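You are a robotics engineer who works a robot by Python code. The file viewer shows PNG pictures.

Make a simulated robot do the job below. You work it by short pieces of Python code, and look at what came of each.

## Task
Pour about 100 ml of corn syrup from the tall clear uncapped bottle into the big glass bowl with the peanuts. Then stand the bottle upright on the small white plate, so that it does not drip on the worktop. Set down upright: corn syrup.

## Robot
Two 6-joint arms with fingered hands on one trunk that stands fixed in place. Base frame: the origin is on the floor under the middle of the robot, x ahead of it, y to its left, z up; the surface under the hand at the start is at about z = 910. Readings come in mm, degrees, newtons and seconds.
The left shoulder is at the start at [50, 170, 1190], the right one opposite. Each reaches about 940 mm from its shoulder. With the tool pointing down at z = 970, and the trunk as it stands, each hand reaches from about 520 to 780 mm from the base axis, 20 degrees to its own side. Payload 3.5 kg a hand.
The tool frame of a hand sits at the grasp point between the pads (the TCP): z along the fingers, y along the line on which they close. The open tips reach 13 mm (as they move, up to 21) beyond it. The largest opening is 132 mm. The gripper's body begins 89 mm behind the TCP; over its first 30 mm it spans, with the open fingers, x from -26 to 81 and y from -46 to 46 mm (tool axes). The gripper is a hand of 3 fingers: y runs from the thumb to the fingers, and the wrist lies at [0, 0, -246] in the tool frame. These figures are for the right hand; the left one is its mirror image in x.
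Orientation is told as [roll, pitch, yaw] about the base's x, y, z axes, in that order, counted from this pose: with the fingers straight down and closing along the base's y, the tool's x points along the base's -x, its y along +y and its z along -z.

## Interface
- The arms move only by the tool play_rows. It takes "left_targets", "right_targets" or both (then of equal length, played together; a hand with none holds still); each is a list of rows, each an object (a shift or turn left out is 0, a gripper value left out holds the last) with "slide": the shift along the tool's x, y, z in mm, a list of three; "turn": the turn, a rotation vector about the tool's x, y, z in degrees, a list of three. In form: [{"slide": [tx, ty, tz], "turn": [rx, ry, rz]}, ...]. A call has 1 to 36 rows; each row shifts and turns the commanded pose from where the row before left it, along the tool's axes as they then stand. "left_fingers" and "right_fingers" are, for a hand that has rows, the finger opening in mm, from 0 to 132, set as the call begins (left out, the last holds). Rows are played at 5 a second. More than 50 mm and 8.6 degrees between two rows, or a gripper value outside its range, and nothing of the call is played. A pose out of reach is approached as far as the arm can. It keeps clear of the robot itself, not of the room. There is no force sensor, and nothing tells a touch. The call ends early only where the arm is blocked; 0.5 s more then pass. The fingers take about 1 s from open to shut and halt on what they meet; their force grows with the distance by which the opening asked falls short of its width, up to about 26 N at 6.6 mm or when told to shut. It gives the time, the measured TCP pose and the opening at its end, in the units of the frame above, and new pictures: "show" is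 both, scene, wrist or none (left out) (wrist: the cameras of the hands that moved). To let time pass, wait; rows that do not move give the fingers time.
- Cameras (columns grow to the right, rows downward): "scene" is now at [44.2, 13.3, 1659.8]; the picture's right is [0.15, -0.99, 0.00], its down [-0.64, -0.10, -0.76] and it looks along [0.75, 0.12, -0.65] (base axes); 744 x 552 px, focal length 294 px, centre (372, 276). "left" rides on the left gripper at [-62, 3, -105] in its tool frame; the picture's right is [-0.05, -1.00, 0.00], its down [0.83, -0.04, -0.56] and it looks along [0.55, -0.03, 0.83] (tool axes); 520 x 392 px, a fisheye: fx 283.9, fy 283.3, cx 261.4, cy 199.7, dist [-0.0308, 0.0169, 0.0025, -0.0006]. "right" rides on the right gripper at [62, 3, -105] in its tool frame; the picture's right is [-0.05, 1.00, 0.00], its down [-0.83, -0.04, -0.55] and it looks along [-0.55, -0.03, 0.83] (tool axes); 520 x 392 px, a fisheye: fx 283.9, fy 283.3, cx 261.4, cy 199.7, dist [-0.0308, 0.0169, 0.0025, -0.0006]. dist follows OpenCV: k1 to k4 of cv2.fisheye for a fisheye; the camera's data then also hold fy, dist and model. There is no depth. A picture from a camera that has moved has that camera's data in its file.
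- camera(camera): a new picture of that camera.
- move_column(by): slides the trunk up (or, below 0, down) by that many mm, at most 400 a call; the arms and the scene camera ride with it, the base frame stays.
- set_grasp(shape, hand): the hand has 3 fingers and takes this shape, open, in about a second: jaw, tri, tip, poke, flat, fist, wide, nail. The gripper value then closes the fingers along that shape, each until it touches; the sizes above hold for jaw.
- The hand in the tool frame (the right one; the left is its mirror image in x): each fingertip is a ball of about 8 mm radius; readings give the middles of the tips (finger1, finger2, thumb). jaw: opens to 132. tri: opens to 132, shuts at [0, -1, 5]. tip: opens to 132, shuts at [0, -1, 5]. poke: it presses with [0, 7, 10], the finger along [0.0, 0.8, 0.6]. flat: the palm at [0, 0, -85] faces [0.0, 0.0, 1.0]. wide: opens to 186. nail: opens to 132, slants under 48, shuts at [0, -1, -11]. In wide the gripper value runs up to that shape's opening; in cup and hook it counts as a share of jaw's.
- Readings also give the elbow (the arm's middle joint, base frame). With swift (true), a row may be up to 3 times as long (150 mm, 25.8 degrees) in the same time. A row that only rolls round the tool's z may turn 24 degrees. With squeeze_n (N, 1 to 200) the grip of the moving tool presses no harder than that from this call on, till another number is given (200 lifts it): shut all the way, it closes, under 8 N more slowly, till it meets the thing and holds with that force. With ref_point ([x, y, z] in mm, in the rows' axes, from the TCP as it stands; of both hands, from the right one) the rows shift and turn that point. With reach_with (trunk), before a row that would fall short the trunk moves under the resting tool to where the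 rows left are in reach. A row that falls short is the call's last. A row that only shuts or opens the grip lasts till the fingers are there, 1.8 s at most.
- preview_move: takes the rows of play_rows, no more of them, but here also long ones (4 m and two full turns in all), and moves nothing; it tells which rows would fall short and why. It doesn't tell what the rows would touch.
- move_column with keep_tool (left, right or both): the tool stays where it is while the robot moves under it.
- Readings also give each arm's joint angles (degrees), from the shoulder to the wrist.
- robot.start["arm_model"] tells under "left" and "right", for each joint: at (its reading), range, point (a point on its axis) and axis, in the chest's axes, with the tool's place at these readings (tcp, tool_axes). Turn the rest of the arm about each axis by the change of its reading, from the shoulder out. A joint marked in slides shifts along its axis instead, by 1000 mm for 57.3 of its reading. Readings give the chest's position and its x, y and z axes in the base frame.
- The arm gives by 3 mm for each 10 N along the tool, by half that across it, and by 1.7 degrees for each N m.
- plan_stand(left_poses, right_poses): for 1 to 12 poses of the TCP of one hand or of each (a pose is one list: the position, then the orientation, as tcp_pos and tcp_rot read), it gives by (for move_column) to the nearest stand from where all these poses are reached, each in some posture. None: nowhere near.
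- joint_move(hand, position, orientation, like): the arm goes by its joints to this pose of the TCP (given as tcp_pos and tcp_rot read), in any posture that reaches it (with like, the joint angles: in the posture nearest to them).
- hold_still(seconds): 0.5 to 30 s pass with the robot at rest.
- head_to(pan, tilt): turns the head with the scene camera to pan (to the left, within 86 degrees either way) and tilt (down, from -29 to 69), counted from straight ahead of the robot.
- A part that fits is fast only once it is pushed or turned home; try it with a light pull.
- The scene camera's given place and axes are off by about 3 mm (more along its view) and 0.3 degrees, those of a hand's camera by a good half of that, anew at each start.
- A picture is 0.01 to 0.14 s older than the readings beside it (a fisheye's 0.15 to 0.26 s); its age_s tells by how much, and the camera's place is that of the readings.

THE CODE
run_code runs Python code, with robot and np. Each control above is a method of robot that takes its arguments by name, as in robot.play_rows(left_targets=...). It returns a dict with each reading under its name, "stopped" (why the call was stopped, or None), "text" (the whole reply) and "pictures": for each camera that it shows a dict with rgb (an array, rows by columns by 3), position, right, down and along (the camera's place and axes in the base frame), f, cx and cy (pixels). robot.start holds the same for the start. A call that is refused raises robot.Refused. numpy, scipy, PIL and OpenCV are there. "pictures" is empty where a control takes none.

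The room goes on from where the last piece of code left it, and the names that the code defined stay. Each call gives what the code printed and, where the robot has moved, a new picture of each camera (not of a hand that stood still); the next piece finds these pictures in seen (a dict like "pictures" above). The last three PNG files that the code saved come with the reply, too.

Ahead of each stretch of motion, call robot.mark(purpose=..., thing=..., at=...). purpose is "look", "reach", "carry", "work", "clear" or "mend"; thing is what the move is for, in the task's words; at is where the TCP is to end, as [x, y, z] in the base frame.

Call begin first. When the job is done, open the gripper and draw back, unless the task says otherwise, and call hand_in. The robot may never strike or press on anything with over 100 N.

Request:
begin()

```text
The code runs in /workdir/runs/start0.
time_s: 0.0
left_tcp_pos: [682.6, 169.7, 1088.7]
left_tcp_rot: [0.1, 0.1, 0.0]
left_opening: 131.9
left_shape: jaw
left_fingertips: [[-12.9, 74.7, 5.1], [12.0, 73.5, 4.7], [0.7, -75.1, 3.5]]
left_joint angles: [0.0, 103.0, 0.0, 13.1, 0.0, -103.0, 90.0]
left_elbow: [584.5, 172.0, 1311.0]
right_tcp_pos: [662.8, -13.1, 1078.8]
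right_tcp_rot: [-0.1, 0.0, 0.0]
right_opening: 131.8
right_shape: jaw
right_fingertips: [[12.2, 73.3, 5.2], [-12.1, 73.8, 4.8], [-0.1, -75.1, 3.7]]
right_joint angles: [-14.3, 102.2, 0.0, 13.0, 0.0, -102.2, -75.7]
right_elbow: [567.3, -39.0, 1308.7]
trunk travel left (down, up): [-675.0, 35.0]
chest position: [0.3, 0.7, 1189.2]
chest axes: [[1.0, 0.0, -0.0004], [0.0, 1.0, -0.0002], [0.0004, 0.0002, 1.0]]
head pan, tilt: [8.8, 40.6]
at 0 s; pictures: scene, right, left
```

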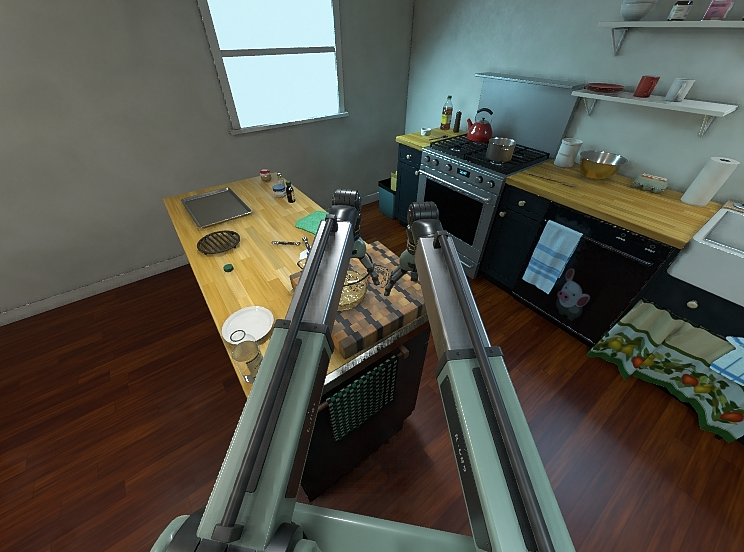

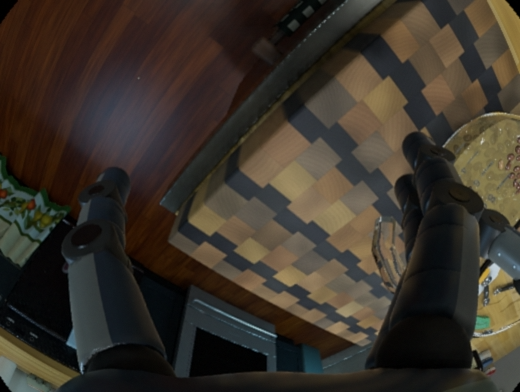

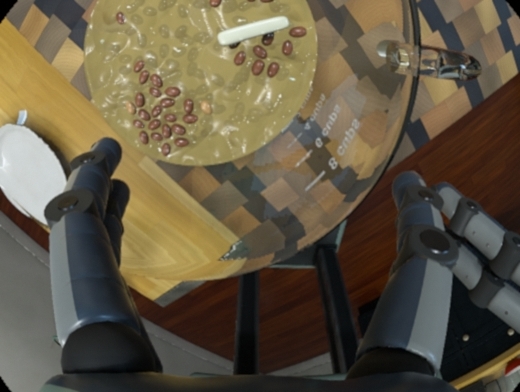

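```python
import numpy as np, cv2
from PIL import Image
S=robot.start
print(S.keys())
for k,v in S.items():
    if k not in('pictures','text'): print(k,v)
P=S['pictures']
for c in P:
    print(c,{k:v for k,v in P[c].items() if k!='rgb'})
def crop(p,box,s,name):
    im=Image.fromarray(p['rgb']).crop(box); im=im.resize((im.width*s,im.height*s),Image.BICUBIC); im.save(name)
crop(P['scene'],(200,230,400,400),6,'a.png')
crop(P['scene'],(150,150,450,400),4,'b.png')
crop(P['left'],(0,0,520,392),2,'c.png')
```

```text
dict_keys(['stopped', 'text', 'time_s', 'left_tcp_pos', 'left_tcp_rot', 'left_opening', 'left_shape', 'left_fingertips', 'left_joint angles', 'left_elbow', 'right_tcp_pos', 'right_tcp_rot', 'right_opening', 'right_shape', 'right_fingertips', 'right_joint angles', 'right_elbow', 'trunk travel left (down, up)', 'chest position', 'chest axes', 'head pan, tilt', 'pictures', 'arm_model'])
stopped None
time_s 0.0
left_tcp_pos [682.6, 169.7, 1088.7]
left_tcp_rot [0.1, 0.1, 0.0]
left_opening 131.9
left_shape jaw
left_fingertips [[-12.9, 74.7, 5.1], [12.0, 73.5, 4.7], [0.7, -75.1, 3.5]]
left_joint angles [0.0, 103.0, 0.0, 13.1, 0.0, -103.0, 90.0]
left_elbow [584.5, 172.0, 1311.0]
right_tcp_pos [662.8, -13.1, 1078.8]
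right_tcp_rot [-0.1, 0.0, 0.0]
right_opening 131.8
right_shape jaw
right_fingertips [[12.2, 73.3, 5.2], [-12.1, 73.8, 4.8], [-0.1, -75.1, 3.7]]
right_joint angles [-14.3, 102.2, 0.0, 13.0, 0.0, -102.2, -75.7]
right_elbow [567.3, -39.0, 1308.7]
trunk travel left (down, up) [-675.0, 35.0]
chest position [0.3, 0.7, 1189.2]
chest axes [[1.0, 0.0, -0.0004], [0.0, 1.0, -0.0002], [0.0004, 0.0002, 1.0]]
head pan, tilt [8.8, 40.6]
arm_model {'left': {'at': [0.0, 102.99, 0.0, 13.12, 0.0, -102.99, 90.0], 'range': [[-107.0, 107.0], [38.0, 138.0], [0.0, 0.0], [0.0, 16.0], [-164.0, 164.0], [-115.0, 115.0], [-172.0, 172.0]], 'point': [[49.6, 169.8, -129.2], [49.5, 169.8, 0.8], [341.8, 169.8, 68.3], [584.4, 169.8, 124.3], [584.4, 169.8, 124.3], [681.9, 169.8, 146.9], [681.9, 169.8, 81.9]], 'axis': [[-0.0004, -0.0002, 1.0], [0.0, -1.0, -0.0002], [0.0, 0.0, 0.0], [0.9743, 0.0, 0.2251], [-0.9743, 0.0, -0.2251], [0.0, -1.0, -0.0002], [-0.0004, -0.0002, 1.0]], 'slides': [False, False, False, True, False, False, False], 'tcp': [682.0, 169.8, -99.5], 'tool_axes': [[-1.0, 0.0001, -0.0004], [0.0001, 1.0, 0.0002], [0.0004, 0.0002, -1.0]]}, 'right': {'at': [-14.32, 102.2, 0.0, 12.98, 0.0, -102.2, -75.68], 'range': [[-107.0, 107.0], [38.0, 138.0], [0.0, 0.0], [0.0, 16.0], [-164.0, 164.0], [-115.0, 115.0], [-172.0, 172.0]], 'point': [[49.6, -170.2, -129.3], [49.5, -170.2, 0.7], [333.6, -97.7, 64.2], [567.1, -38.1, 116.4], [567.1, -38.1, 116.4], [661.8, -13.9, 137.6], [661.8, -13.9, 72.6]], 'axis': [[0.0004, 0.0002, -1.0], [0.2474, -0.9689, -0.0001], [0.0, 0.0, 0.0], [0.947, 0.2417, 0.2117], [0.947, 0.2417, 0.2117], [0.2474, -0.9689, -0.0001], [0.0004, 0.0002, -1.0]], 'slides': [False, False, False, True, False, False, False], 'tcp': [661.9, -13.9, -108.7], 'tool_axes': [[-1.0, 0.0, -0.0004], [0.0, 1.0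, 0.0002], [0.0004, 0.0002, -1.0]]}}
scene {'position': array([  44.2,   13.3, 1659.8]), 'right': array([ 1.527e-01, -9.883e-01,  1.000e-04]), 'down': array([-0.6428, -0.0994, -0.7596]), 'along': array([ 0.7507,  0.1159, -0.6504]), 'f': 294.0, 'cx': 372.0, 'cy': 276.0, 'age_s': 0.03}
right {'position': array([ 600.8,  -10.6, 1184.6]), 'right': array([ 5.290e-02,  9.986e-01, -9.000e-04]), 'down': array([ 0.8305, -0.0435,  0.5553]), 'along': array([ 0.5544, -0.0302, -0.8317]), 'f': 283.9, 'cx': 261.4, 'cy': 199.7, 'fy': 283.3, 'dist': array([-0.0308,  0.0169,  0.0025, -0.0006]), 'model': 'fisheye', 'age_s': 0.22}
left {'position': array([ 744.1,  172.1, 1194. ]), 'right': array([ 0.0527, -0.9987, -0.001 ]), 'down': array([-0.8299, -0.0444,  0.5561]), 'along': array([-0.5553, -0.0284, -0.8311]), 'f': 283.9, 'cx': 261.4, 'cy': 199.7, 'fy': 283.3, 'dist': array([-0.0308,  0.0169,  0.0025, -0.0006]), 'model': 'fisheye', 'age_s': 0.251}
at 0 s; pictures: a.png, b.png, c.png
```

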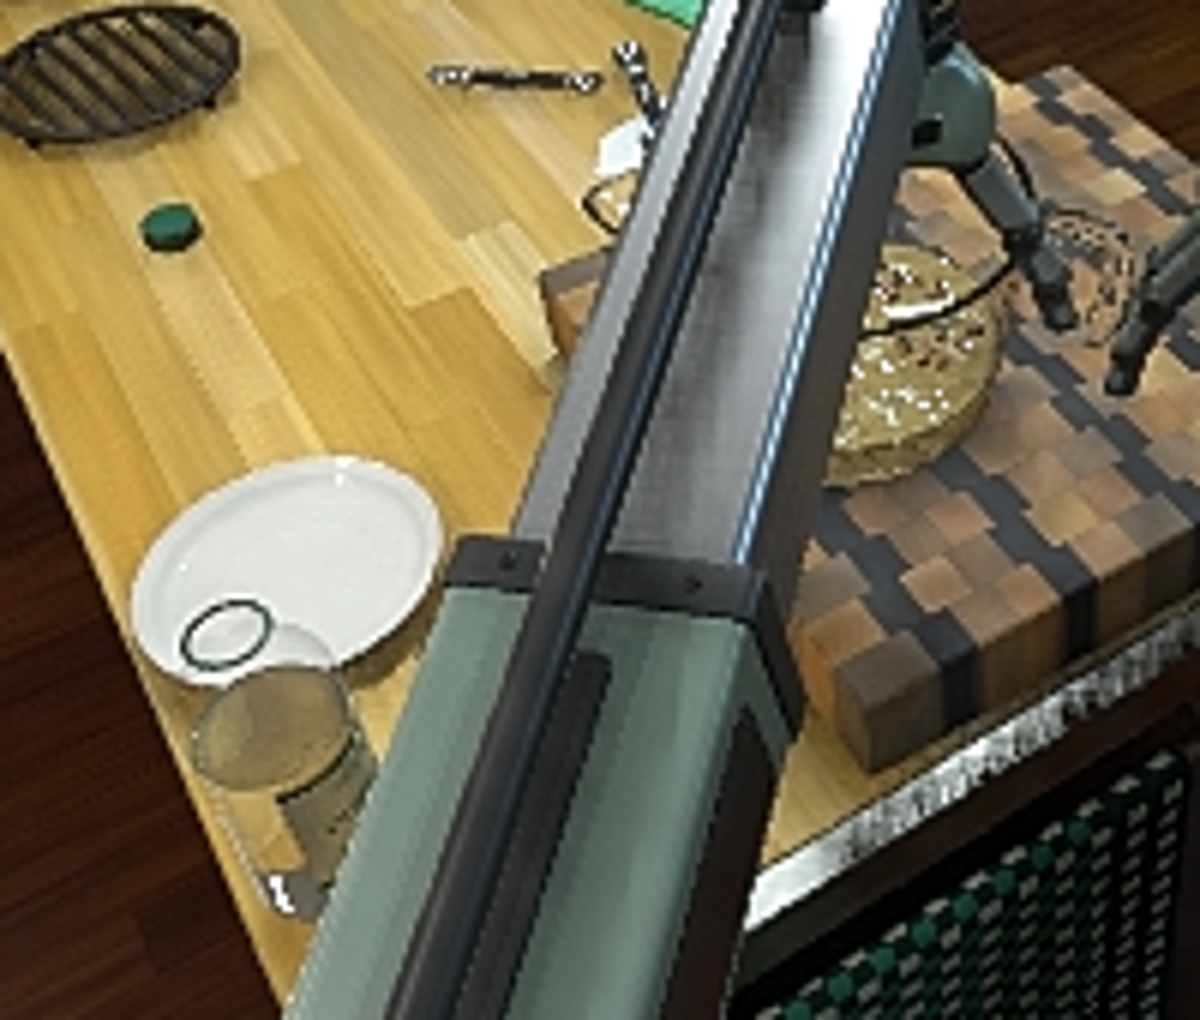

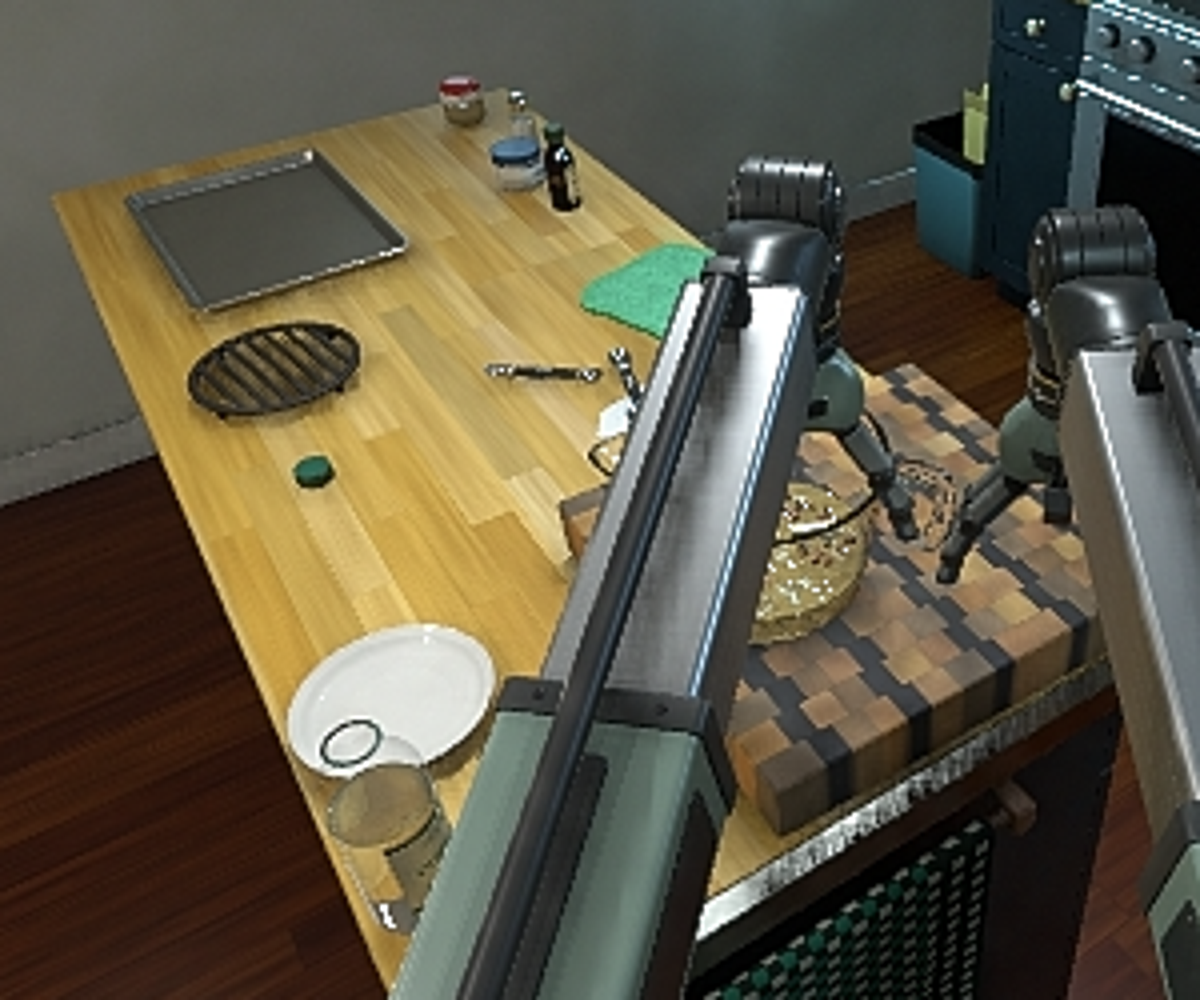

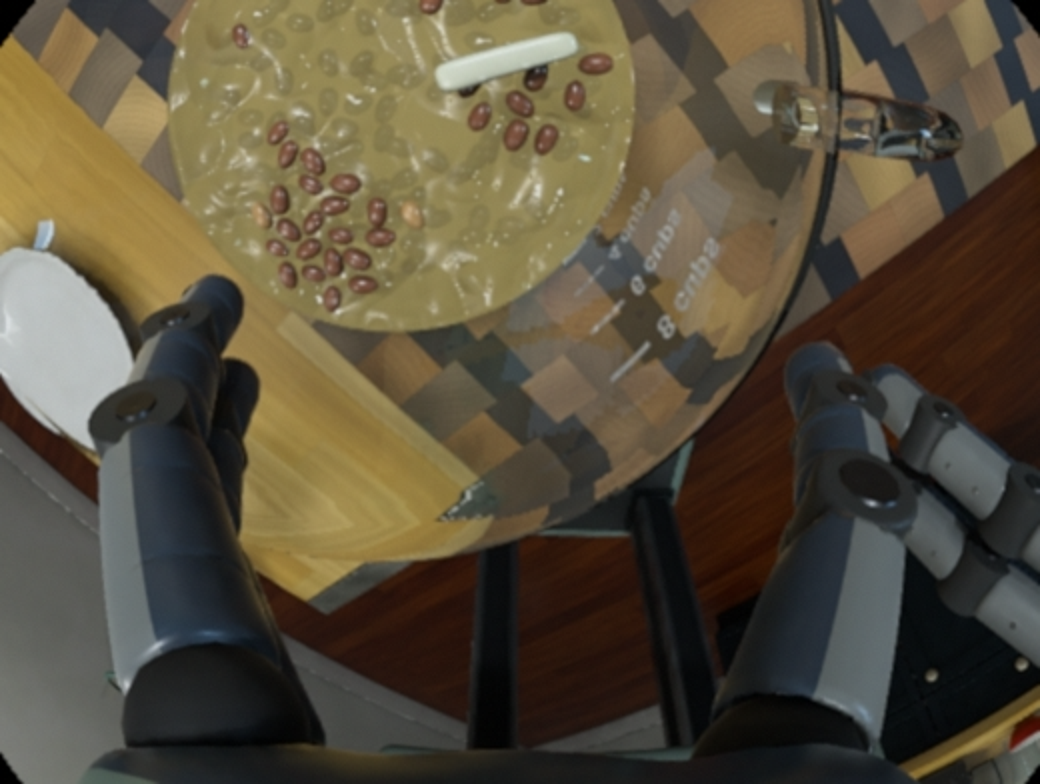

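```python
from scipy.spatial.transform import Rotation as Rot
from scipy.optimize import least_squares
def ray(p,u,v):
    if p.get('model')=='fisheye':
        K=np.array([[p['f'],0,p['cx']],[0,p['fy'],p['cy']],[0,0,1.]])
        xd=(u-p['cx'])/p['f']; yd=(v-p['cy'])/p['fy']; rd=np.hypot(xd,yd); th=rd
        k=p['dist']
        for i in range(30):
            th=rd/(1+k[0]*th**2+k[1]*th**4+k[2]*th**6+k[3]*th**8)
        s=np.sin(th)/max(rd,1e-9)
        d=xd*s*p['right']+yd*s*p['down']+np.cos(th)*p['along']
    else:
        d=(u-p['cx'])/p['f']*p['right']+(v-p['cy'])/p['f']*p['down']+p['along']
    return d/np.linalg.norm(d)
def proj(p,X):
    X=np.atleast_2d(np.array(X,float))-p['position']
    x=X@p['right'];y=X@p['down'];z=X@p['along']
    if p.get('model')=='fisheye':
        r=np.hypot(x,y); th=np.arctan2(r,z);k=p['dist']
        td=th*(1+k[0]*th**2+k[1]*th**4+k[2]*th**6+k[3]*th**8)
        return np.stack([p['cx']+p['f']*td*x/r,p['cy']+p['fy']*td*y/r],1)
    return np.stack([p['cx']+p['f']*x/z,p['cy']+p['f']*y/z],1)
def onz(p,u,v,z):
    d=ray(p,u,v); return p['position']+d*(z-p['position'][2])/d[2]
def tri(obs):
    A=np.zeros((3,3));b=np.zeros(3)
    for p,u,v in obs:
        d=ray(p,u,v);M=np.eye(3)-np.outer(d,d);A+=M;b+=M@p['position']
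    X=np.linalg.solve(A,b)
    return X,[np.round(proj(p,X)[0]-[u,v],1) for p,u,v in obs]
np.set_printoptions(precision=1,suppress=True)
def cropg(p,box,s,name,step=10,marks=None,gain=1.0):
    from PIL import ImageDraw
    a=p['rgb']
    if gain!=1: a=(255*(a/255.)**(1/gain)).astype(np.uint8)
    im=Image.fromarray(a).crop(box); im=im.resize((im.width*s,im.height*s),Image.BICUBIC)
    d=ImageDraw.Draw(im)
    if step:
        for u in range((box[0]//step+1)*step,box[2],step):
            x=(u-box[0]+.5)*s; d.line([x,0,x,8],fill=(255,255,0)); d.text((x+2,8),str(u),fill=(255,255,0))
        for v in range((box[1]//step+1)*step,box[3],step):
            y=(v-box[1]+.5)*s; d.line([0,y,8,y],fill=(255,255,0)); d.text((10,y-4),str(v),fill=(255,255,0))
    if marks is not None:
        for m in marks:
            for u,v in np.atleast_2d(m):
                x=(u-box[0]+.5)*s;y=(v-box[1]+.5)*s; d.ellipse([x-1.5,y-1.5,x+1.5,y+1.5],fill=(255,0,0))
    im.save(name)
sc=P['scene'];L0=P['left'];R0=P['right']
cropg(sc,(210,295,290,395),11,'a.png')
cropg(sc,(330,230,440,370),8,'b.png')
cropg(R0,(130,0,520,392),3,'c.png',step=20,gain=1.4)
for z in (860,880,910):
    print(z,'plate',onz(sc,247.5,325,z),'base',onz(sc,256,376,z),'bowl',onz(sc,343,295,z))
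```

```text
860 plate [640.1 546.3 860. ] base [459.4 428.7 860. ] bowl [837.8 249.9 860. ]
880 plate [625.2 533.  880. ] base [449.  418.3 880. ] bowl [818. 244. 880.]
910 plate [602.8 513.  910. ] base [433.5 402.7 910. ] bowl [788.2 235.1 910. ]
at 0 s; pictures: a.png, b.png, c.png
```

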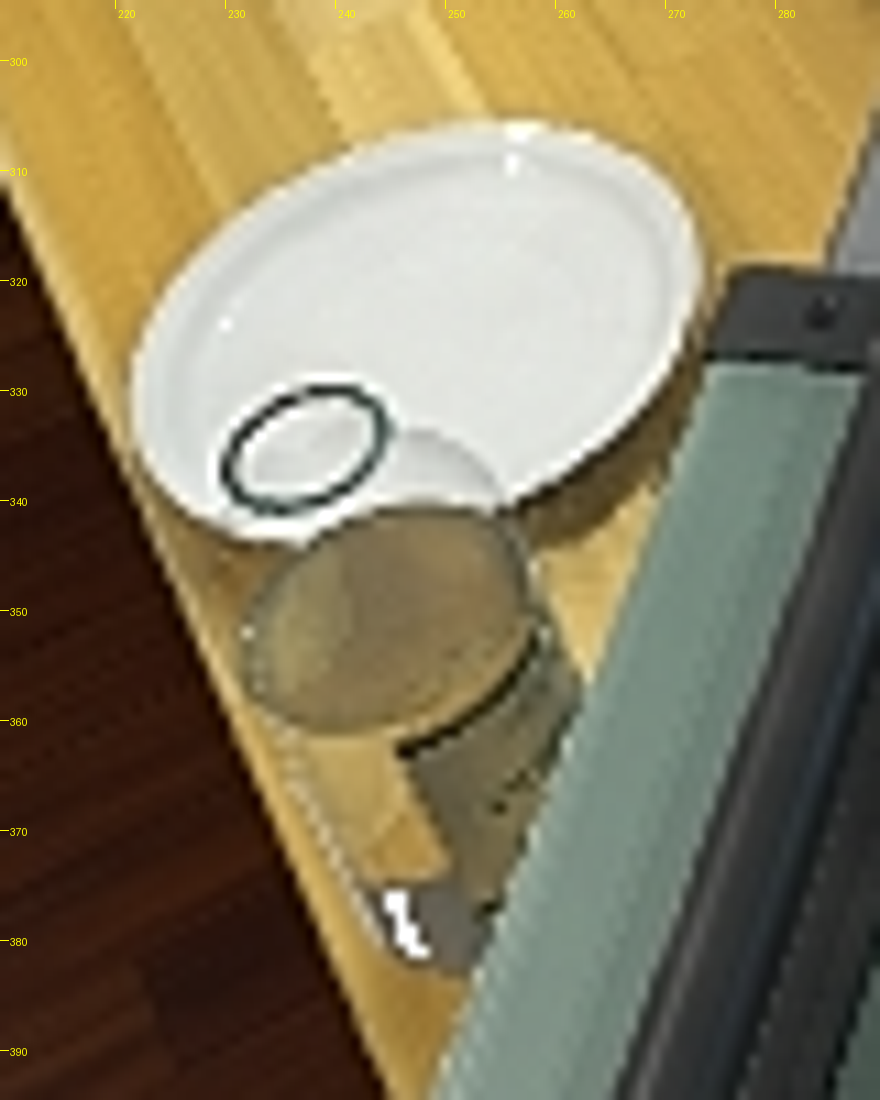

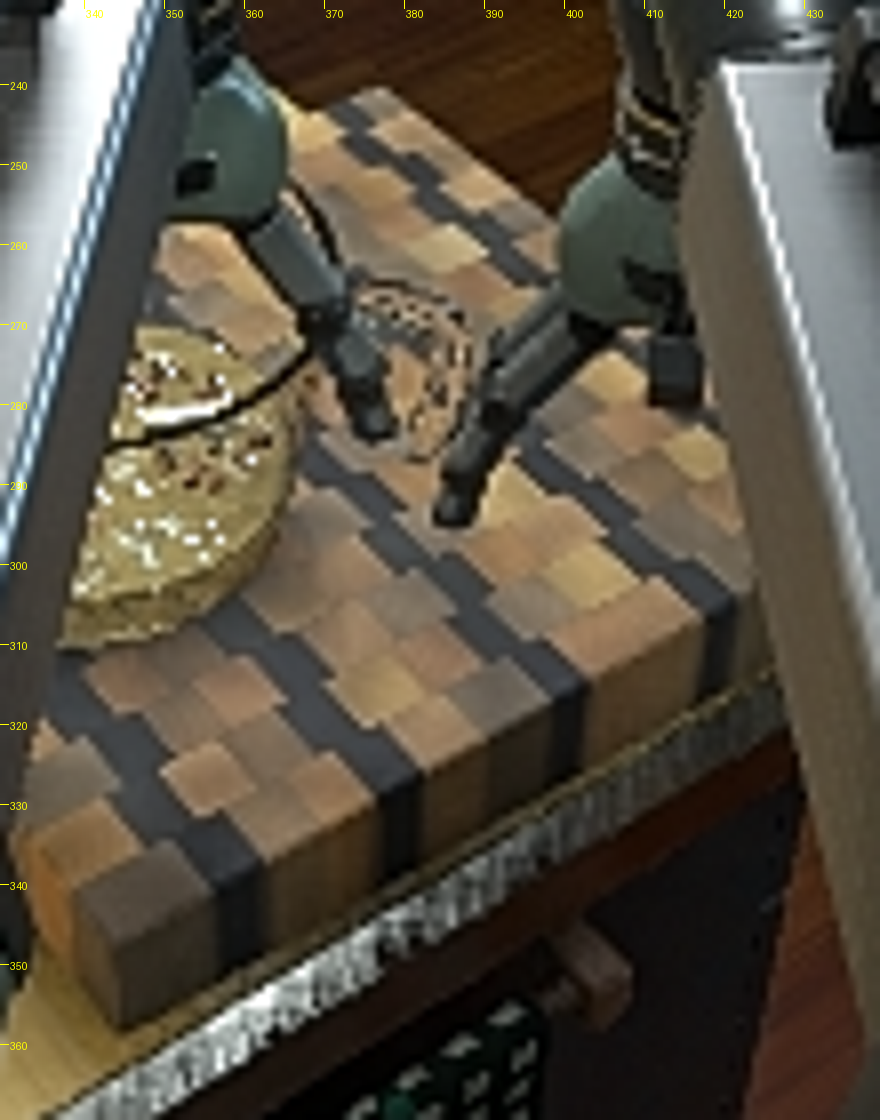

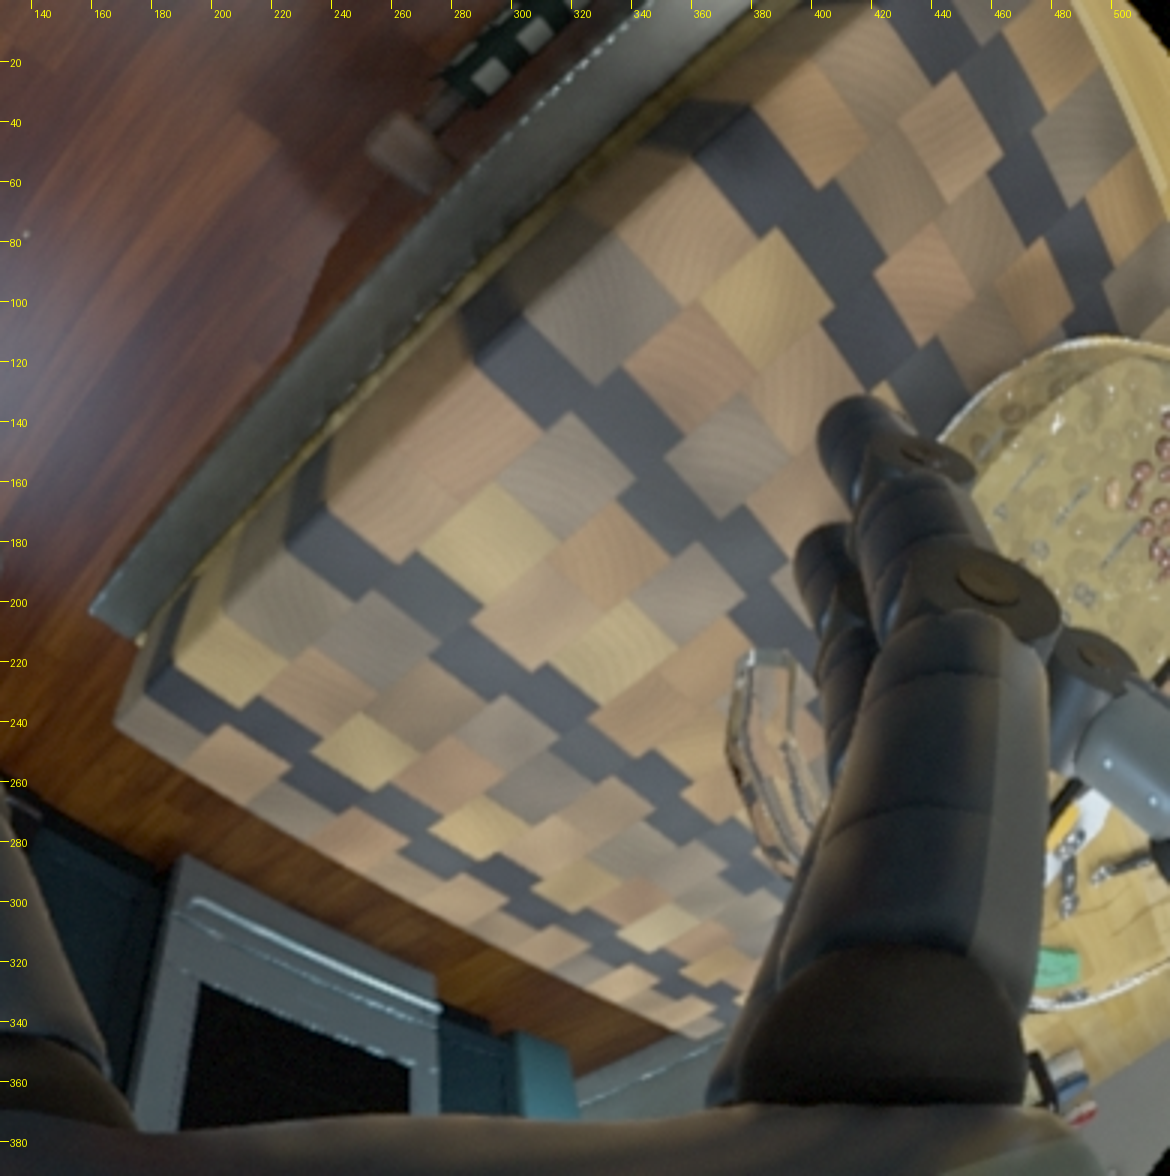

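```python
prs=[((376.4,329.1),(379.5,34.5)),((382,326),(360.5,51.2)),((397.9,317),(303.8,104.5)),((402.6,314.5),(287.5,120.2)),((417.3,306.4),(238.8,169.5)),((421.4,304),(225.2,180.5)),((377,240.3),(361.5,346))]
for a,b in prs: print(tri([(sc,*a),(R0,*b)]))
# bottoms
print('bottom',tri([(sc,381.5,337.5),(R0,342.5,46)]),tri([(sc,402,326),(R0,282,103)]))
cropg(L0,(0,80,200,330),4,'a.png',step=20)
cropg(sc,(280,225,380,320),10,'b.png')
```

```text
(array([599.1,  82.6, 970.6]), [array([1. , 0.8]), array([4.5, 2. ])])
(array([614.1,  67.5, 969.9]), [array([1.1, 0.7]), array([4.8, 1.9])])
(array([657.8,  23. , 970.2]), [array([1.2, 0.5]), array([5.1, 1. ])])
(array([669.9,   9.7, 971.3]), [array([1.2, 0.3]), array([4.7, 0.6])])
(array([707.5, -32.8, 977.4]), [array([ 0.8, -0.1]), array([ 2.8, -0.7])])
(array([712.5, -44.3, 985.4]), [array([ 0.6, -0.2]), array([ 2.3, -0.9])])
(array([1093.4,  152.7,  956.5]), [array([ 0.2, -0.2]), array([ 0.4, -0.5])])
bottom (array([612.8,  67.7, 916.7]), [array([1.1, 0.6]), array([3.9, 1.2])]) (array([669. ,   8.4, 917.7]), [array([1. , 0.2]), array([3.3, 0.3])])
at 0 s; pictures: a.png, b.png
```

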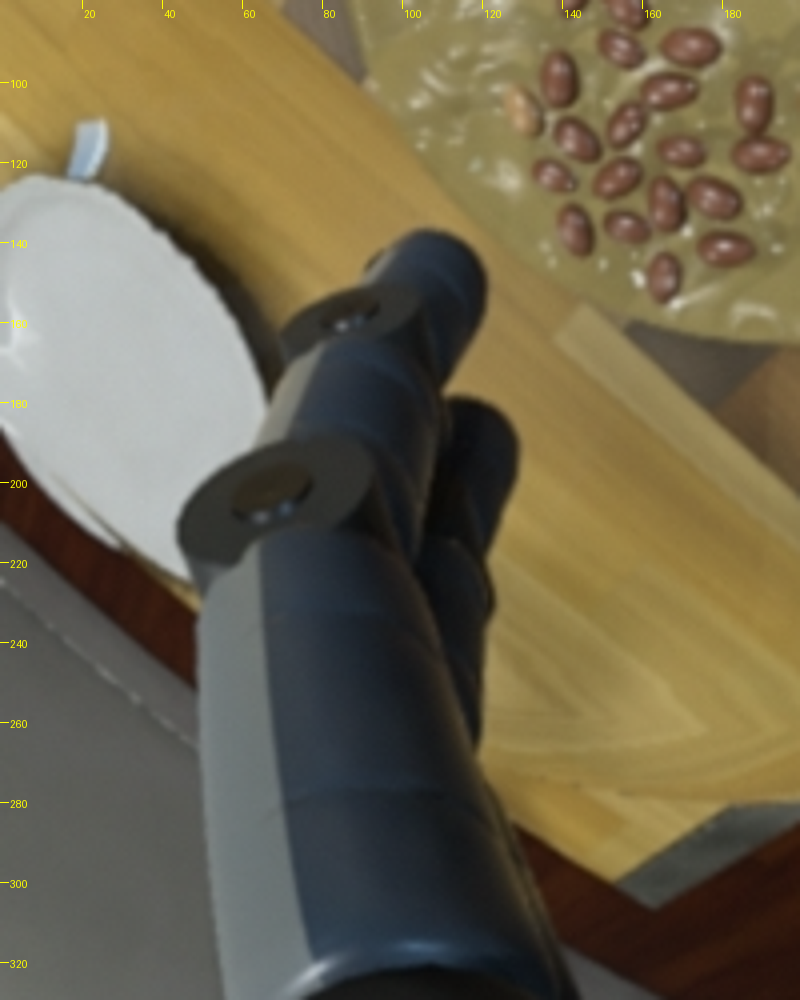

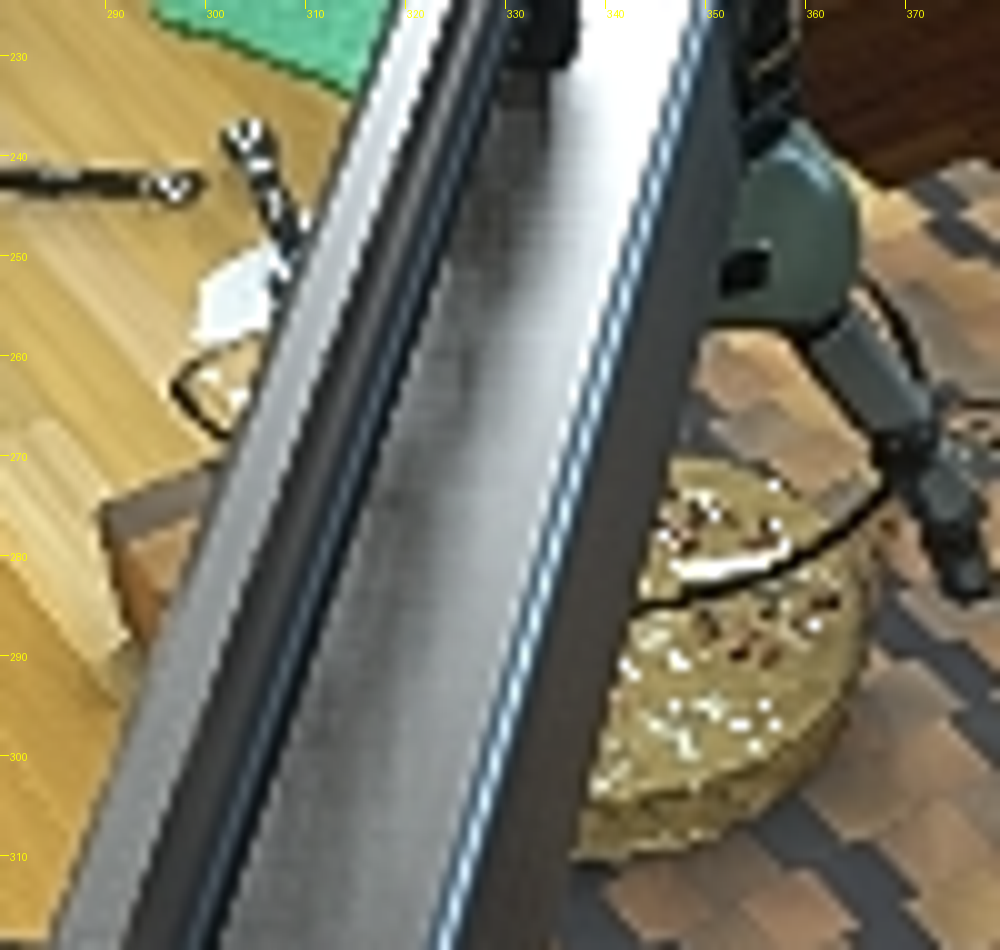

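```python
def circ(c,r,n=720):
    t=np.linspace(0,2*np.pi,n,endpoint=False); return np.array(c)+r*np.stack([np.cos(t),np.sin(t),0*t],1)
def cres(p,pts,c,r):
    out=[]
    for u,v in pts:
        X=onz(p,u,v,c[2]); e=np.hypot(*(X[:2]-c[:2]))-r
        out.append(e/np.linalg.norm(X-p['position'])*290)
    return out
rim_s=[(343.5,285),(350,284),(357,281),(363,277.5),(367.5,273),(371.3,262),(369.5,257),(366,252.5)]
rim_l=[(412,0),(417,50),(412,95),(400,135),(380,175),(350,215),(300,250),(250,271),(200,281),(150,278)]
f=lambda x: cres(sc,rim_s,x[:3],x[3])+cres(L0,rim_l,x[:3],x[3])
r=least_squares(f,[730,220,1090,100]);print(r.x,np.array(f(r.x)))
rim=r.x
mix_s=[(347,270),(353,270.7),(359,274),(364,279),(366.5,285),(364,292),(359,298),(352,302),(345,304),(339,305)]
mix_l=[(87,30),(86,60),(93,100),(130,140),(170,163),(200,166),(240,158),(280,132),(305,100),(317,55),(307,0)]
f=lambda x: cres(sc,mix_s,x[:3],x[3])+cres(L0,mix_l,x[:3],x[3])
r=least_squares(f,[730,220,1000,100]);print(r.x,np.array(f(r.x)))
pl=[(221.3,330),(223,321.5),(230,313.5),(240,308),(250,305.7),(257,305.3),(266,308),(271.5,313),(273.3,319),(271.5,326),(266,333.5),(258,339.5),(235,344),(228,342.5),(223,337.5)]
for z in (920,930):
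    r=least_squares(lambda x:cres(sc,pl,np.array([x[0],x[1],z]),x[2]),[600,500,80]);print('plate',z,r.x)
mo=[(230,337),(231.5,333.5),(235,330.8),(239.5,329.8),(243,331),(244.5,333.5),(243,337.5),(239,340.3),(235,341),(231.3,339.8)]
li=[(231.5,353),(233,348),(238,343.5),(245,340.7),(251,340.3),(255.5,342.5),(257.5,347),(256,352.5),(251,357.5),(245,360.7),(239,361.2),(234,359)]
for z in (1040,1060,1080,1100,1120,1140):
    r=least_squares(lambda x:cres(sc,mo,np.array([x[0],x[1],z]),x[2]),[400,400,20]);a=r.x
    r=least_squares(lambda x:cres(sc,li,np.array([x[0],x[1],z-50]),x[2]),[400,400,20]);print('mouth',z,a,'liq',z-50,r.x)
print(onz(sc,250,383,910), onz(sc,244,379,910))
for u,v in [(210,312),(245,395),(226,352),(163,198)]: print('edge',onz(sc,u,v,910))
```

```text
[ 730.1  217.3 1104.    98.6] [ 0.5  0.8 -0.2 -0.5 -1.  -1.2 -1.2 -0.9  0.5  0.1 -0.5 -0.6  0.1  2.4
 -1.1 -1.5  0.6  0.3]
[ 730.1  217.1 1009.4   81.1] [ 0.6  1.  -0.2 -0.9 -0.7 -1.4 -0.7 -0.1  0.4  1.4  0.7 -1.3  1.6 -3.3
  1.3  1.1  0.6 -0.7 -0.1 -0.5  0.7]
plate 920 [601.2 509.8  82. ]
plate 930 [593.6 503.1  80.9]
mouth 1040 [469.1 436.4  18.3] liq 990 [459.2 426.1  33.7]
mouth 1060 [455.4 422.7  17.7] liq 1010 [446.8 413.8  32.7]
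mouth 1080 [441.7 409.1  17.1] liq 1030 [434.4 401.5  31.7]
mouth 1100 [428.  395.4  16.5] liq 1050 [422.  389.2  30.7]
mouth 1120 [414.2 381.8  15.9] liq 1070 [409.7 376.8  29.7]
mouth 1140 [400.5 368.1  15.3] liq 1090 [397.3 364.5  28.7]
[411.  409.5 910. ] [419.7 431.6 910. ]
edge [637.1 667.1 910. ]
edge [376.5 406.7 910. ]
edge [494.6 527.7 910. ]
edge [1401.5 1424.3  910. ]
at 0 s; pictures: none, as the robot has not moved
```

```python
AM=S['arm_model']
def fk(q,hand='left',chest=np.array([0.3,0.7,1189.2])):
    m=AM[hand]; p=np.array(m['tcp'],float); R=np.array(m['tool_axes']).T
    for i in range(6,-1,-1):
        a=np.array(m['axis'][i]); 
        if np.linalg.norm(a)<.5: continue
        a=a/np.linalg.norm(a); dq=np.radians(q[i]-m['at'][i])
        if m['slides'][i]: p=p+a*dq*1000
        else:
            Q=Rot.from_rotvec(a*dq).as_matrix(); o=np.array(m['point'][i]); p=o+Q@(p-o); R=Q@R
    return p+chest,R
def ik(p,R,q0,hand='left',chest=np.array([0.3,0.7,1189.2])):
    idx=[0,1,3,4,5,6]
    def f(x):
        q=np.zeros(7);q[idx]=x;pp,RR=fk(q,hand,chest)
        return np.r_[pp-p,300*Rot.from_matrix(RR@R.T).as_rotvec()]
    r=least_squares(f,np.array(q0,float)[idx]);q=np.zeros(7);q[idx]=r.x
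    return q
RD=np.diag([-1.,1,-1])
def rpy2R(r): return Rot.from_euler('xyz',r,degrees=True).as_matrix()@RD
def R2rpy(R): return Rot.from_matrix(R@RD.T).as_euler('xyz',degrees=True)
def side(psi,roll=0,dip=0):
    # fingers level along heading psi, camera up; roll>0 tips the top to the right
    R=Rot.from_euler('z',psi,degrees=True).as_matrix()@Rot.from_euler('y',-90+dip,degrees=True).as_matrix()@RD
    return R@Rot.from_euler('z',roll,degrees=True).as_matrix()
print(side(0),side(0,90))
q0=S['left_joint angles']
B=np.array([432,399,980.])
for psi in (-10,-20,-30):
  for dip in (0,15):
    R=side(psi,0,dip)
    for back in (110,0):
        p=B-back*R[:,2]
        print(psi,dip,back,p,ik(p,R,[65,62,0,2,-100,-90,0]))
for psi in (0,-15,-30):
    for roll in (0,45,90):
        R=side(psi,roll);p=np.array([730,217,1150])+160*side(psi)[:,1]
        print('pour',psi,roll,p,ik(p,R,[30,85,0,5,-90,-30,0]))
    print('plate',ik(np.array([597,506,985]),side(psi),[50,65,0,5,-100,-50,0]))
print('spout',onz(sc,297,264,1104),'handle',tri([(sc,386,270),(L0,478,70)]))
```

```text
[[-0.  0.  1.]
 [ 0.  1.  0.]
 [-1.  0. -0.]] [[-0.  0.  1.]
 [ 1.  0.  0.]
 [-0.  1. -0.]]
-10 0 110 [323.7 418.1 980. ] [-96.1 -54.2   0.   -3.5 -92.3 -93.1 -35.8]
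-10 0 0 [432. 399. 980.] [  62.8   55.5    0.    -2.8 -260.1  -75.9  -35.8]
-10 15 110 [ 327.4  417.5 1008.5] [ 81.5  68.    0.   -6.   75.5 -85.8 -21.6]
-10 15 0 [432. 399. 980.] [ 61.3  64.6   0.   -4.5  83.7 -67.  -21.6]
-20 0 110 [328.6 436.6 980. ] [ -97.7  -59.3    0.    -0.5  -96.4 -100.6  -31.3]
-20 0 0 [432. 399. 980.] [  64.3   58.8    0.    -0.8 -267.   -85.1  -31.3]
-20 15 110 [ 332.2  435.3 1008.5] [ 80.4  71.5   0.   -2.8  72.4 -94.7 -20.6]
-20 15 0 [432. 399. 980.] [ 62.9  67.2   0.   -2.4  78.6 -77.9 -20.6]
-30 0 110 [336.7 454.  980. ] [  79.7   63.1    0.     2.5 -279.3 -107.5  -28.3]
-30 0 0 [432. 399. 980.] [  64.4   61.7    0.     1.3 -272.1  -93.8  -28.3]
-30 15 110 [ 340.   452.1 1008.5] [  78.1   73.9    0.     0.3   70.1 -102.6  -20.7]
-30 15 0 [432. 399. 980.] [ 63.1  69.4   0.   -0.2  74.9 -87.6 -20.7]
pour 0 0 [ 730.  377. 1150.] [  25.5   85.2    0.     3.6 -260.1  -25.9  -10.9]
pour 0 45 [ 730.  377. 1150.] [ 25.5  85.2   0.    3.6  99.9 -25.9 -55.9]
pour 0 90 [ 730.  377. 1150.] [ 25.5  85.2   0.    3.6 -80.1  25.9  79.1]
plate [  48.1   65.5    0.     4.3 -249.6  -52.6  -31.4]
pour -15 0 [ 771.4  371.5 1150. ] [ 28.7  85.8   0.    7.6  94.3 -43.9  -6. ]
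pour -15 45 [ 771.4  371.5 1150. ] [ 28.7  85.8   0.    7.6  94.3 -43.9 -51. ]
pour -15 90 [ 771.4  371.5 1150. ] [ 28.7  85.8   0.    7.6 -85.7  43.9  84. ]
plate [  52.2   67.9    0.     7.2 -261.   -69.   -23.7]
pour -30 0 [ 810.   355.6 1150. ] [ 29.4  86.3   0.   12.   92.1 -59.5  -4.2]
pour -30 45 [ 810.   355.6 1150. ] [ 29.4  86.3   0.   12.   92.1 -59.5 -49.2]
pour -30 90 [ 810.   355.6 1150. ] [ 29.4  86.3   0.   12.  -87.9  59.5  85.8]
plate [  54.    70.1    0.    10.5 -268.   -84.3  -20. ]
spout [ 706.4  347.2 1104. ] handle (array([ 746.4,   76. , 1084.5]), [array([ 0.6, -0.7]), array([-5.2,  1.3])])
at 0 s; pictures: none, as the robot has not moved
```

```python
from scipy.interpolate import PchipInterpolator
cmd={'p':np.array(S['left_tcp_pos'],float),'R':rpy2R(S['left_tcp_rot'])}
def mkrows(poses,p=None,R=None):
    p=cmd['p'] if p is None else p; R=cmd['R'] if R is None else R
    rows=[]
    for pp,RR in poses:
        rows.append({'slide':[float(a) for a in R.T@(pp-p)],'turn':[float(a) for a in Rot.from_matrix(R.T@RR).as_rotvec(degrees=True)]})
        p,R=pp,RR
    return rows
def stats(rows): return [(round(np.linalg.norm(r['slide'])),round(np.linalg.norm(r['turn']),1)) for r in rows]
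last={}
def play(poses,**kw):
    global last
    r=robot.play_rows(left_targets=mkrows(poses),**kw)
    cmd['p'],cmd['R']=np.array(poses[-1][0],float),poses[-1][1]
    last=r
    Rm=rpy2R(r['left_tcp_rot'])
    print('t',r['time_s'],'stopped',r['stopped'],'pos',r['left_tcp_pos'],'err',np.array(r['left_tcp_pos'])-cmd['p'],'rot err',Rot.from_matrix(Rm@cmd['R'].T).as_rotvec(degrees=True),'open',r['left_opening'],'q',r['left_joint angles'])
    return r
Rg=side(-30)
pre=np.array([432,399,1040.])-120*Rg[:,2]
qe=ik(pre,Rg,[79,68,0,2,81,-107,-28]);print(pre,qe)
qa=ik(cmd['p']+[0,0,55],cmd['R'],q0);print(qa)
knots=[0,0.14,0.45,0.75,1]
Q=np.array([q0,qa,[27,108,0,10,22,-107,58],[62,93,0,4.5,58,-108,10],qe])
Q[1,0]=1;Q[1,6]=89
sp=PchipInterpolator(knots,Q)
ss=np.linspace(0,1,600);PP=[fk(sp(s)) for s in ss]
cost=np.r_[0,np.cumsum([max(np.linalg.norm(PP[i+1][0]-PP[i][0])/45,Rot.from_matrix(PP[i+1][1]@PP[i][1].T).magnitude()*57.3/7.5) for i in range(599)])]
print(cost[-1])
def ease(n,a=3):
    w=np.minimum(1,np.minimum((np.arange(n)+.7)/a,(n-np.arange(n)-.3)/a));return np.cumsum(w)/w.sum()
n=int(np.ceil(cost[-1]))+3
sv=np.interp(ease(n)*cost[-1],cost,ss)
off=cmd['p']-fk(q0)[0]
poses=[(fk(sp(s))[0]+off*(1-s),fk(sp(s))[1]) for s in sv]
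poses[-1]=(pre,Rg)
hp=np.array([[x,y,z] for x in(-28,28) for y in(-84,84) for z in(13,-60)]+[[x,y,z] for x in(-81,26) for y in(-46,46) for z in(-89,-138)]+[[0,0,-246]])
for s,(p,R) in zip(sv,poses):
    H=p+hp@R.T
    db=min(np.hypot(max(np.hypot(*(h[:2]-[432,399]))-32,0),max(h[2]-1100,0)) for h in H)
    sh=np.array([50,170,1190.]);w=p-246*R[:,2]
    da=min(np.hypot(max(np.hypot(*(h[:2]-[432,399]))-32,0),max(h[2]-1100,0)) for h in np.r_[np.linspace(sh,w,30),np.linspace(w,p-90*R[:,2],10)])
    print(p,R2rpy(R),'low',round(H[:,2].min()),'bottle',round(db),round(da))
rows=mkrows(poses);print(stats(rows))
print(robot.preview_move(left_targets=rows)['text'])
```

```text
[ 328.1  459.  1040. ] [  81.    70.2    0.     1.3   82.6 -109.7  -21.1]
[  -0.1  107.5    0.    14.    -0.1 -107.6   90.1]
16.559958505709503
[ 684.   170.1 1098.6] [0. 0. 0.] low 1086 bottle 235 265
[ 684.6  173.1 1122.7] [0.1 0.1 0. ] low 1110 bottle 234 272
[ 679.3  197.1 1143.6] [-1.  -0.2 -0.6] low 1129 bottle 220 270
[ 663.6  236.9 1142.1] [-5.  -1.4 -2.7] low 1121 bottle 191 251
[ 644.   275.  1140.9] [-9.3 -3.7 -5. ] low 1113 bottle 166 235
[ 621.   311.2 1141. ] [-13.2  -7.4  -7.3] low 1106 bottle 144 205
[ 595.2  345.3 1143.1] [-16.6 -12.4  -9.6] low 1102 bottle 127 175
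[ 566.6  375.6 1139.9] [-19.6 -18.1 -11.9] low 1093 bottle 110 147
[ 537.6  399.8 1129.3] [-22.4 -24.2 -13.6] low 1078 bottle 68 121
[ 509.4  418.7 1117.6] [-24.7 -30.7 -14.7] low 1063 bottle 33 101
[ 482.6  433.3 1106.7] [-26.2 -37.5 -15.3] low 1051 bottle 10 89
[ 457.7  444.4 1097.7] [-26.9 -44.6 -15.5] low 1043 bottle 8 88
[ 434.9  452.7 1090.4] [-26.8 -51.7 -15.7] low 1038 bottle 25 96
[ 413.9  458.5 1084.1] [-25.8 -58.8 -16. ] low 1035 bottle 28 109
[ 393.6  462.2 1076.3] [-24.4 -65.8 -16. ] low 1032 bottle 41 124
[ 374.2  463.9 1067.3] [-22.7 -72.7 -15.7] low 1027 bottle 60 141
[ 355.9  463.6 1057.6] [-20.6 -79.3 -15.1] low 1022 bottle 78 156
[ 340.7  461.8 1048.4] [-18.5 -85.1 -14.4] low 1017 bottle 93 169
[ 331.7  459.9 1042.5] [-17.  -88.6 -13.9] low 1014 bottle 101 175
solution.py:74: UserWarning: Gimbal lock detected. Setting third angle to zero since it is not possible to uniquely determine all angles.
[ 328.1  459.  1040. ] [-30. -90.   0.] low 1012 bottle 104 178
[(10, np.float64(0.1)), (24, np.float64(0.1)), (32, np.float64(1.3)), (43, np.float64(4.8)), (43, np.float64(5.4)), (43, np.float64(6.0)), (43, np.float64(6.7)), (42, np.float64(7.1)), (39, np.float64(7.1)), (36, np.float64(7.1)), (32, np.float64(7.1)), (29, np.float64(7.1)), (25, np.float64(7.1)), (23, np.float64(7.1)), (22, np.float64(7.1)), (21, np.float64(7.1)), (21, np.float64(7.1)), (18, np.float64(6.4)), (11, np.float64(4.0)), (4, np.float64(1.7))]
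every row is in reach
left fingertips at the last pose, as now bent (base frame): [[370.0, 521.0, 1052.0], [370.0, 521.0, 1028.0], [294.0, 392.0, 1040.0]]
at 0 s; pictures: scene
```

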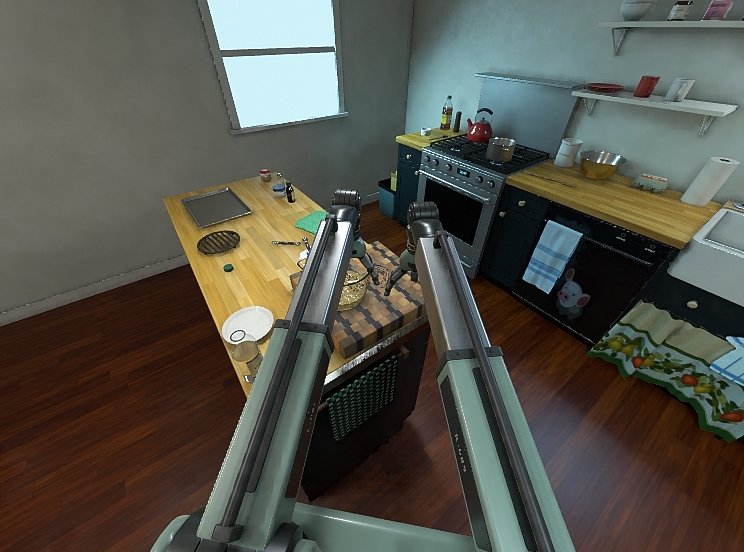

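```python
import warnings; warnings.filterwarnings('ignore')
def path(W,Rs,knots=None,vmax=45,wmax=7.5,a=3,extra=None):
    W=np.array(W,float)
    if knots is None:
        knots=np.r_[0,np.cumsum([max(np.linalg.norm(W[i+1]-W[i])/vmax,Rot.from_matrix(Rs[i+1]@Rs[i].T).magnitude()*57.3/wmax) for i in range(len(W)-1)])]
    sp=PchipInterpolator(knots,W)
    rv=PchipInterpolator(knots,[Rot.from_matrix(R@Rs[0].T).as_rotvec() for R in Rs])
    g=lambda s:(sp(s),Rot.from_rotvec(rv(s)).as_matrix()@Rs[0])
    ss=np.linspace(knots[0],knots[-1],300);PP=[g(s) for s in ss]
    cost=np.r_[0,np.cumsum([max(np.linalg.norm(PP[i+1][0]-PP[i][0])/vmax,Rot.from_matrix(PP[i+1][1]@PP[i][1].T).magnitude()*57.3/wmax) for i in range(299)])]
    n=int(np.ceil(cost[-1]))+a
    return [g(s) for s in np.interp(ease(n,a)*cost[-1],cost,ss)]
def slerp(R0,R1,t): return Rot.from_rotvec(t*Rot.from_matrix(R1@R0.T).as_rotvec()).as_matrix()@R0
W=[cmd['p'],[682,174,1140],[650,275,1175],[540,420,1190],[410,485,1170],[338,470,1100],pre]
Rs=[slerp(cmd['R'],Rg,t) for t in (0,0.01,0.17,0.5,0.8,0.97,1)]
poses=path(W,Rs)
q=np.array(q0)
for p,R in poses:
    H=p+hp@R.T
    db=min(np.hypot(max(np.hypot(*(h[:2]-[432,399]))-32,0),max(h[2]-1100,0)) for h in H)
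    sh=np.array([50,170,1190.]);w=p-246*R[:,2]
    da=min(np.hypot(max(np.hypot(*(h[:2]-[432,399]))-32,0),max(h[2]-1100,0)) for h in np.r_[np.linspace(sh,w,30),np.linspace(w,p-90*R[:,2],10)])
    q=ik(p,R,q)
    print(p,'low',round(H[:,2].min()),'bottle',round(db),round(da),q)
rows=mkrows(poses);print(stats(rows))
print(robot.preview_move(left_targets=rows)['text'])
```

```text
[ 682.6  169.8 1098.6] low 1085 bottle 234 265 [  -0.1  103.7    0.    13.3   -0.1 -103.8   90.1]
[ 682.4  171.3 1122.6] low 1109 bottle 233 273 [   0.1  105.8    0.    13.5    0.  -105.6   89.8]
[ 678.4  188.6 1153.3] low 1138 bottle 225 278 [   2.   108.7    0.    13.3    0.8 -106.    87.5]
[ 667.1  227.4 1166. ] low 1146 bottle 203 271 [   6.5  110.5    0.    11.9    3.2 -102.9   82.3]
[ 653.4  266.8 1173.7] low 1150 bottle 184 261 [ 11.7 111.7   0.   10.4   6.7 -99.3  76.4]
[ 635.   304.6 1179.4] low 1151 bottle 167 229 [ 17.6 112.6   0.    8.7  11.7 -95.6  69.9]
[ 612.6  340.3 1184. ] low 1152 bottle 152 202 [ 24.2 113.1   0.    7.1  17.9 -92.4  62.7]
[ 587.   373.9 1187.5] low 1153 bottle 143 179 [ 31.4 112.9   0.    5.7  25.5 -90.   54.9]
[ 559.5  403.3 1189.5] low 1153 bottle 115 164 [ 38.8 112.    0.    4.4  34.  -88.7  46.6]
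[ 531.   426.8 1189.9] low 1152 bottle 87 154 [ 45.9 110.3   0.    3.4  42.8 -88.3  38.4]
[ 499.6  449.1 1187.6] low 1149 bottle 68 148 [ 53.2 107.7   0.    2.6  51.8 -89.4  29.9]
[ 466.1  468.8 1182.9] low 1144 bottle 60 148 [ 60.3 104.2   0.    2.1  60.5 -91.9  21.5]
[ 432.2  482.  1175.9] low 1138 bottle 52 154 [ 66.7 100.1   0.    1.8  68.3 -95.4  13.8]
[ 399.5  484.5 1165.7] low 1130 bottle 52 161 [ 71.9  95.4   0.    1.3  75.1 -99.4   6.7]
[ 367.2  479.4 1142.1] low 1109 bottle 66 166 [  76.4   88.7    0.     0.8   80.5 -103.8   -1.3]
[ 341.8  471.9 1109.2] low 1079 bottle 90 174 [  79.6   81.3    0.     0.7   83.4 -107.9   -9.4]
[ 331.3  464.9 1073.2] low 1045 bottle 99 178 [  80.8   75.     0.     1.    83.5 -109.6  -16. ]
[ 328.4  460.7 1049.7] low 1022 bottle 103 179 [  81.    71.5    0.     1.2   82.9 -109.8  -19.7]
[ 328.1  459.  1040. ] low 1012 bottle 104 178 [  81.    70.2    0.     1.3   82.6 -109.7  -21.1]
[(10, np.float64(0.0)), (24, np.float64(0.3)), (35, np.float64(2.8)), (42, np.float64(5.5)), (42, np.float64(6.0)), (42, np.float64(6.7)), (42, np.float64(6.8)), (42, np.float64(7.0)), (40, np.float64(7.1)), (37, np.float64(7.1)), (39, np.float64(7.1)), (39, np.float64(7.1)), (37, np.float64(7.1)), (34, np.float64(7.1)), (40, np.float64(7.0)), (42, np.float64(5.7)), (38, np.float64(2.8)), (24, np.float64(0.9)), (10, np.float64(0.1))]
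every row is in reach
left fingertips at the last pose, as now bent (base frame): [[369.0, 521.0, 1052.0], [370.0, 521.0, 1028.0], [294.0, 392.0, 1040.0]]
at 0 s; pictures: scene
```

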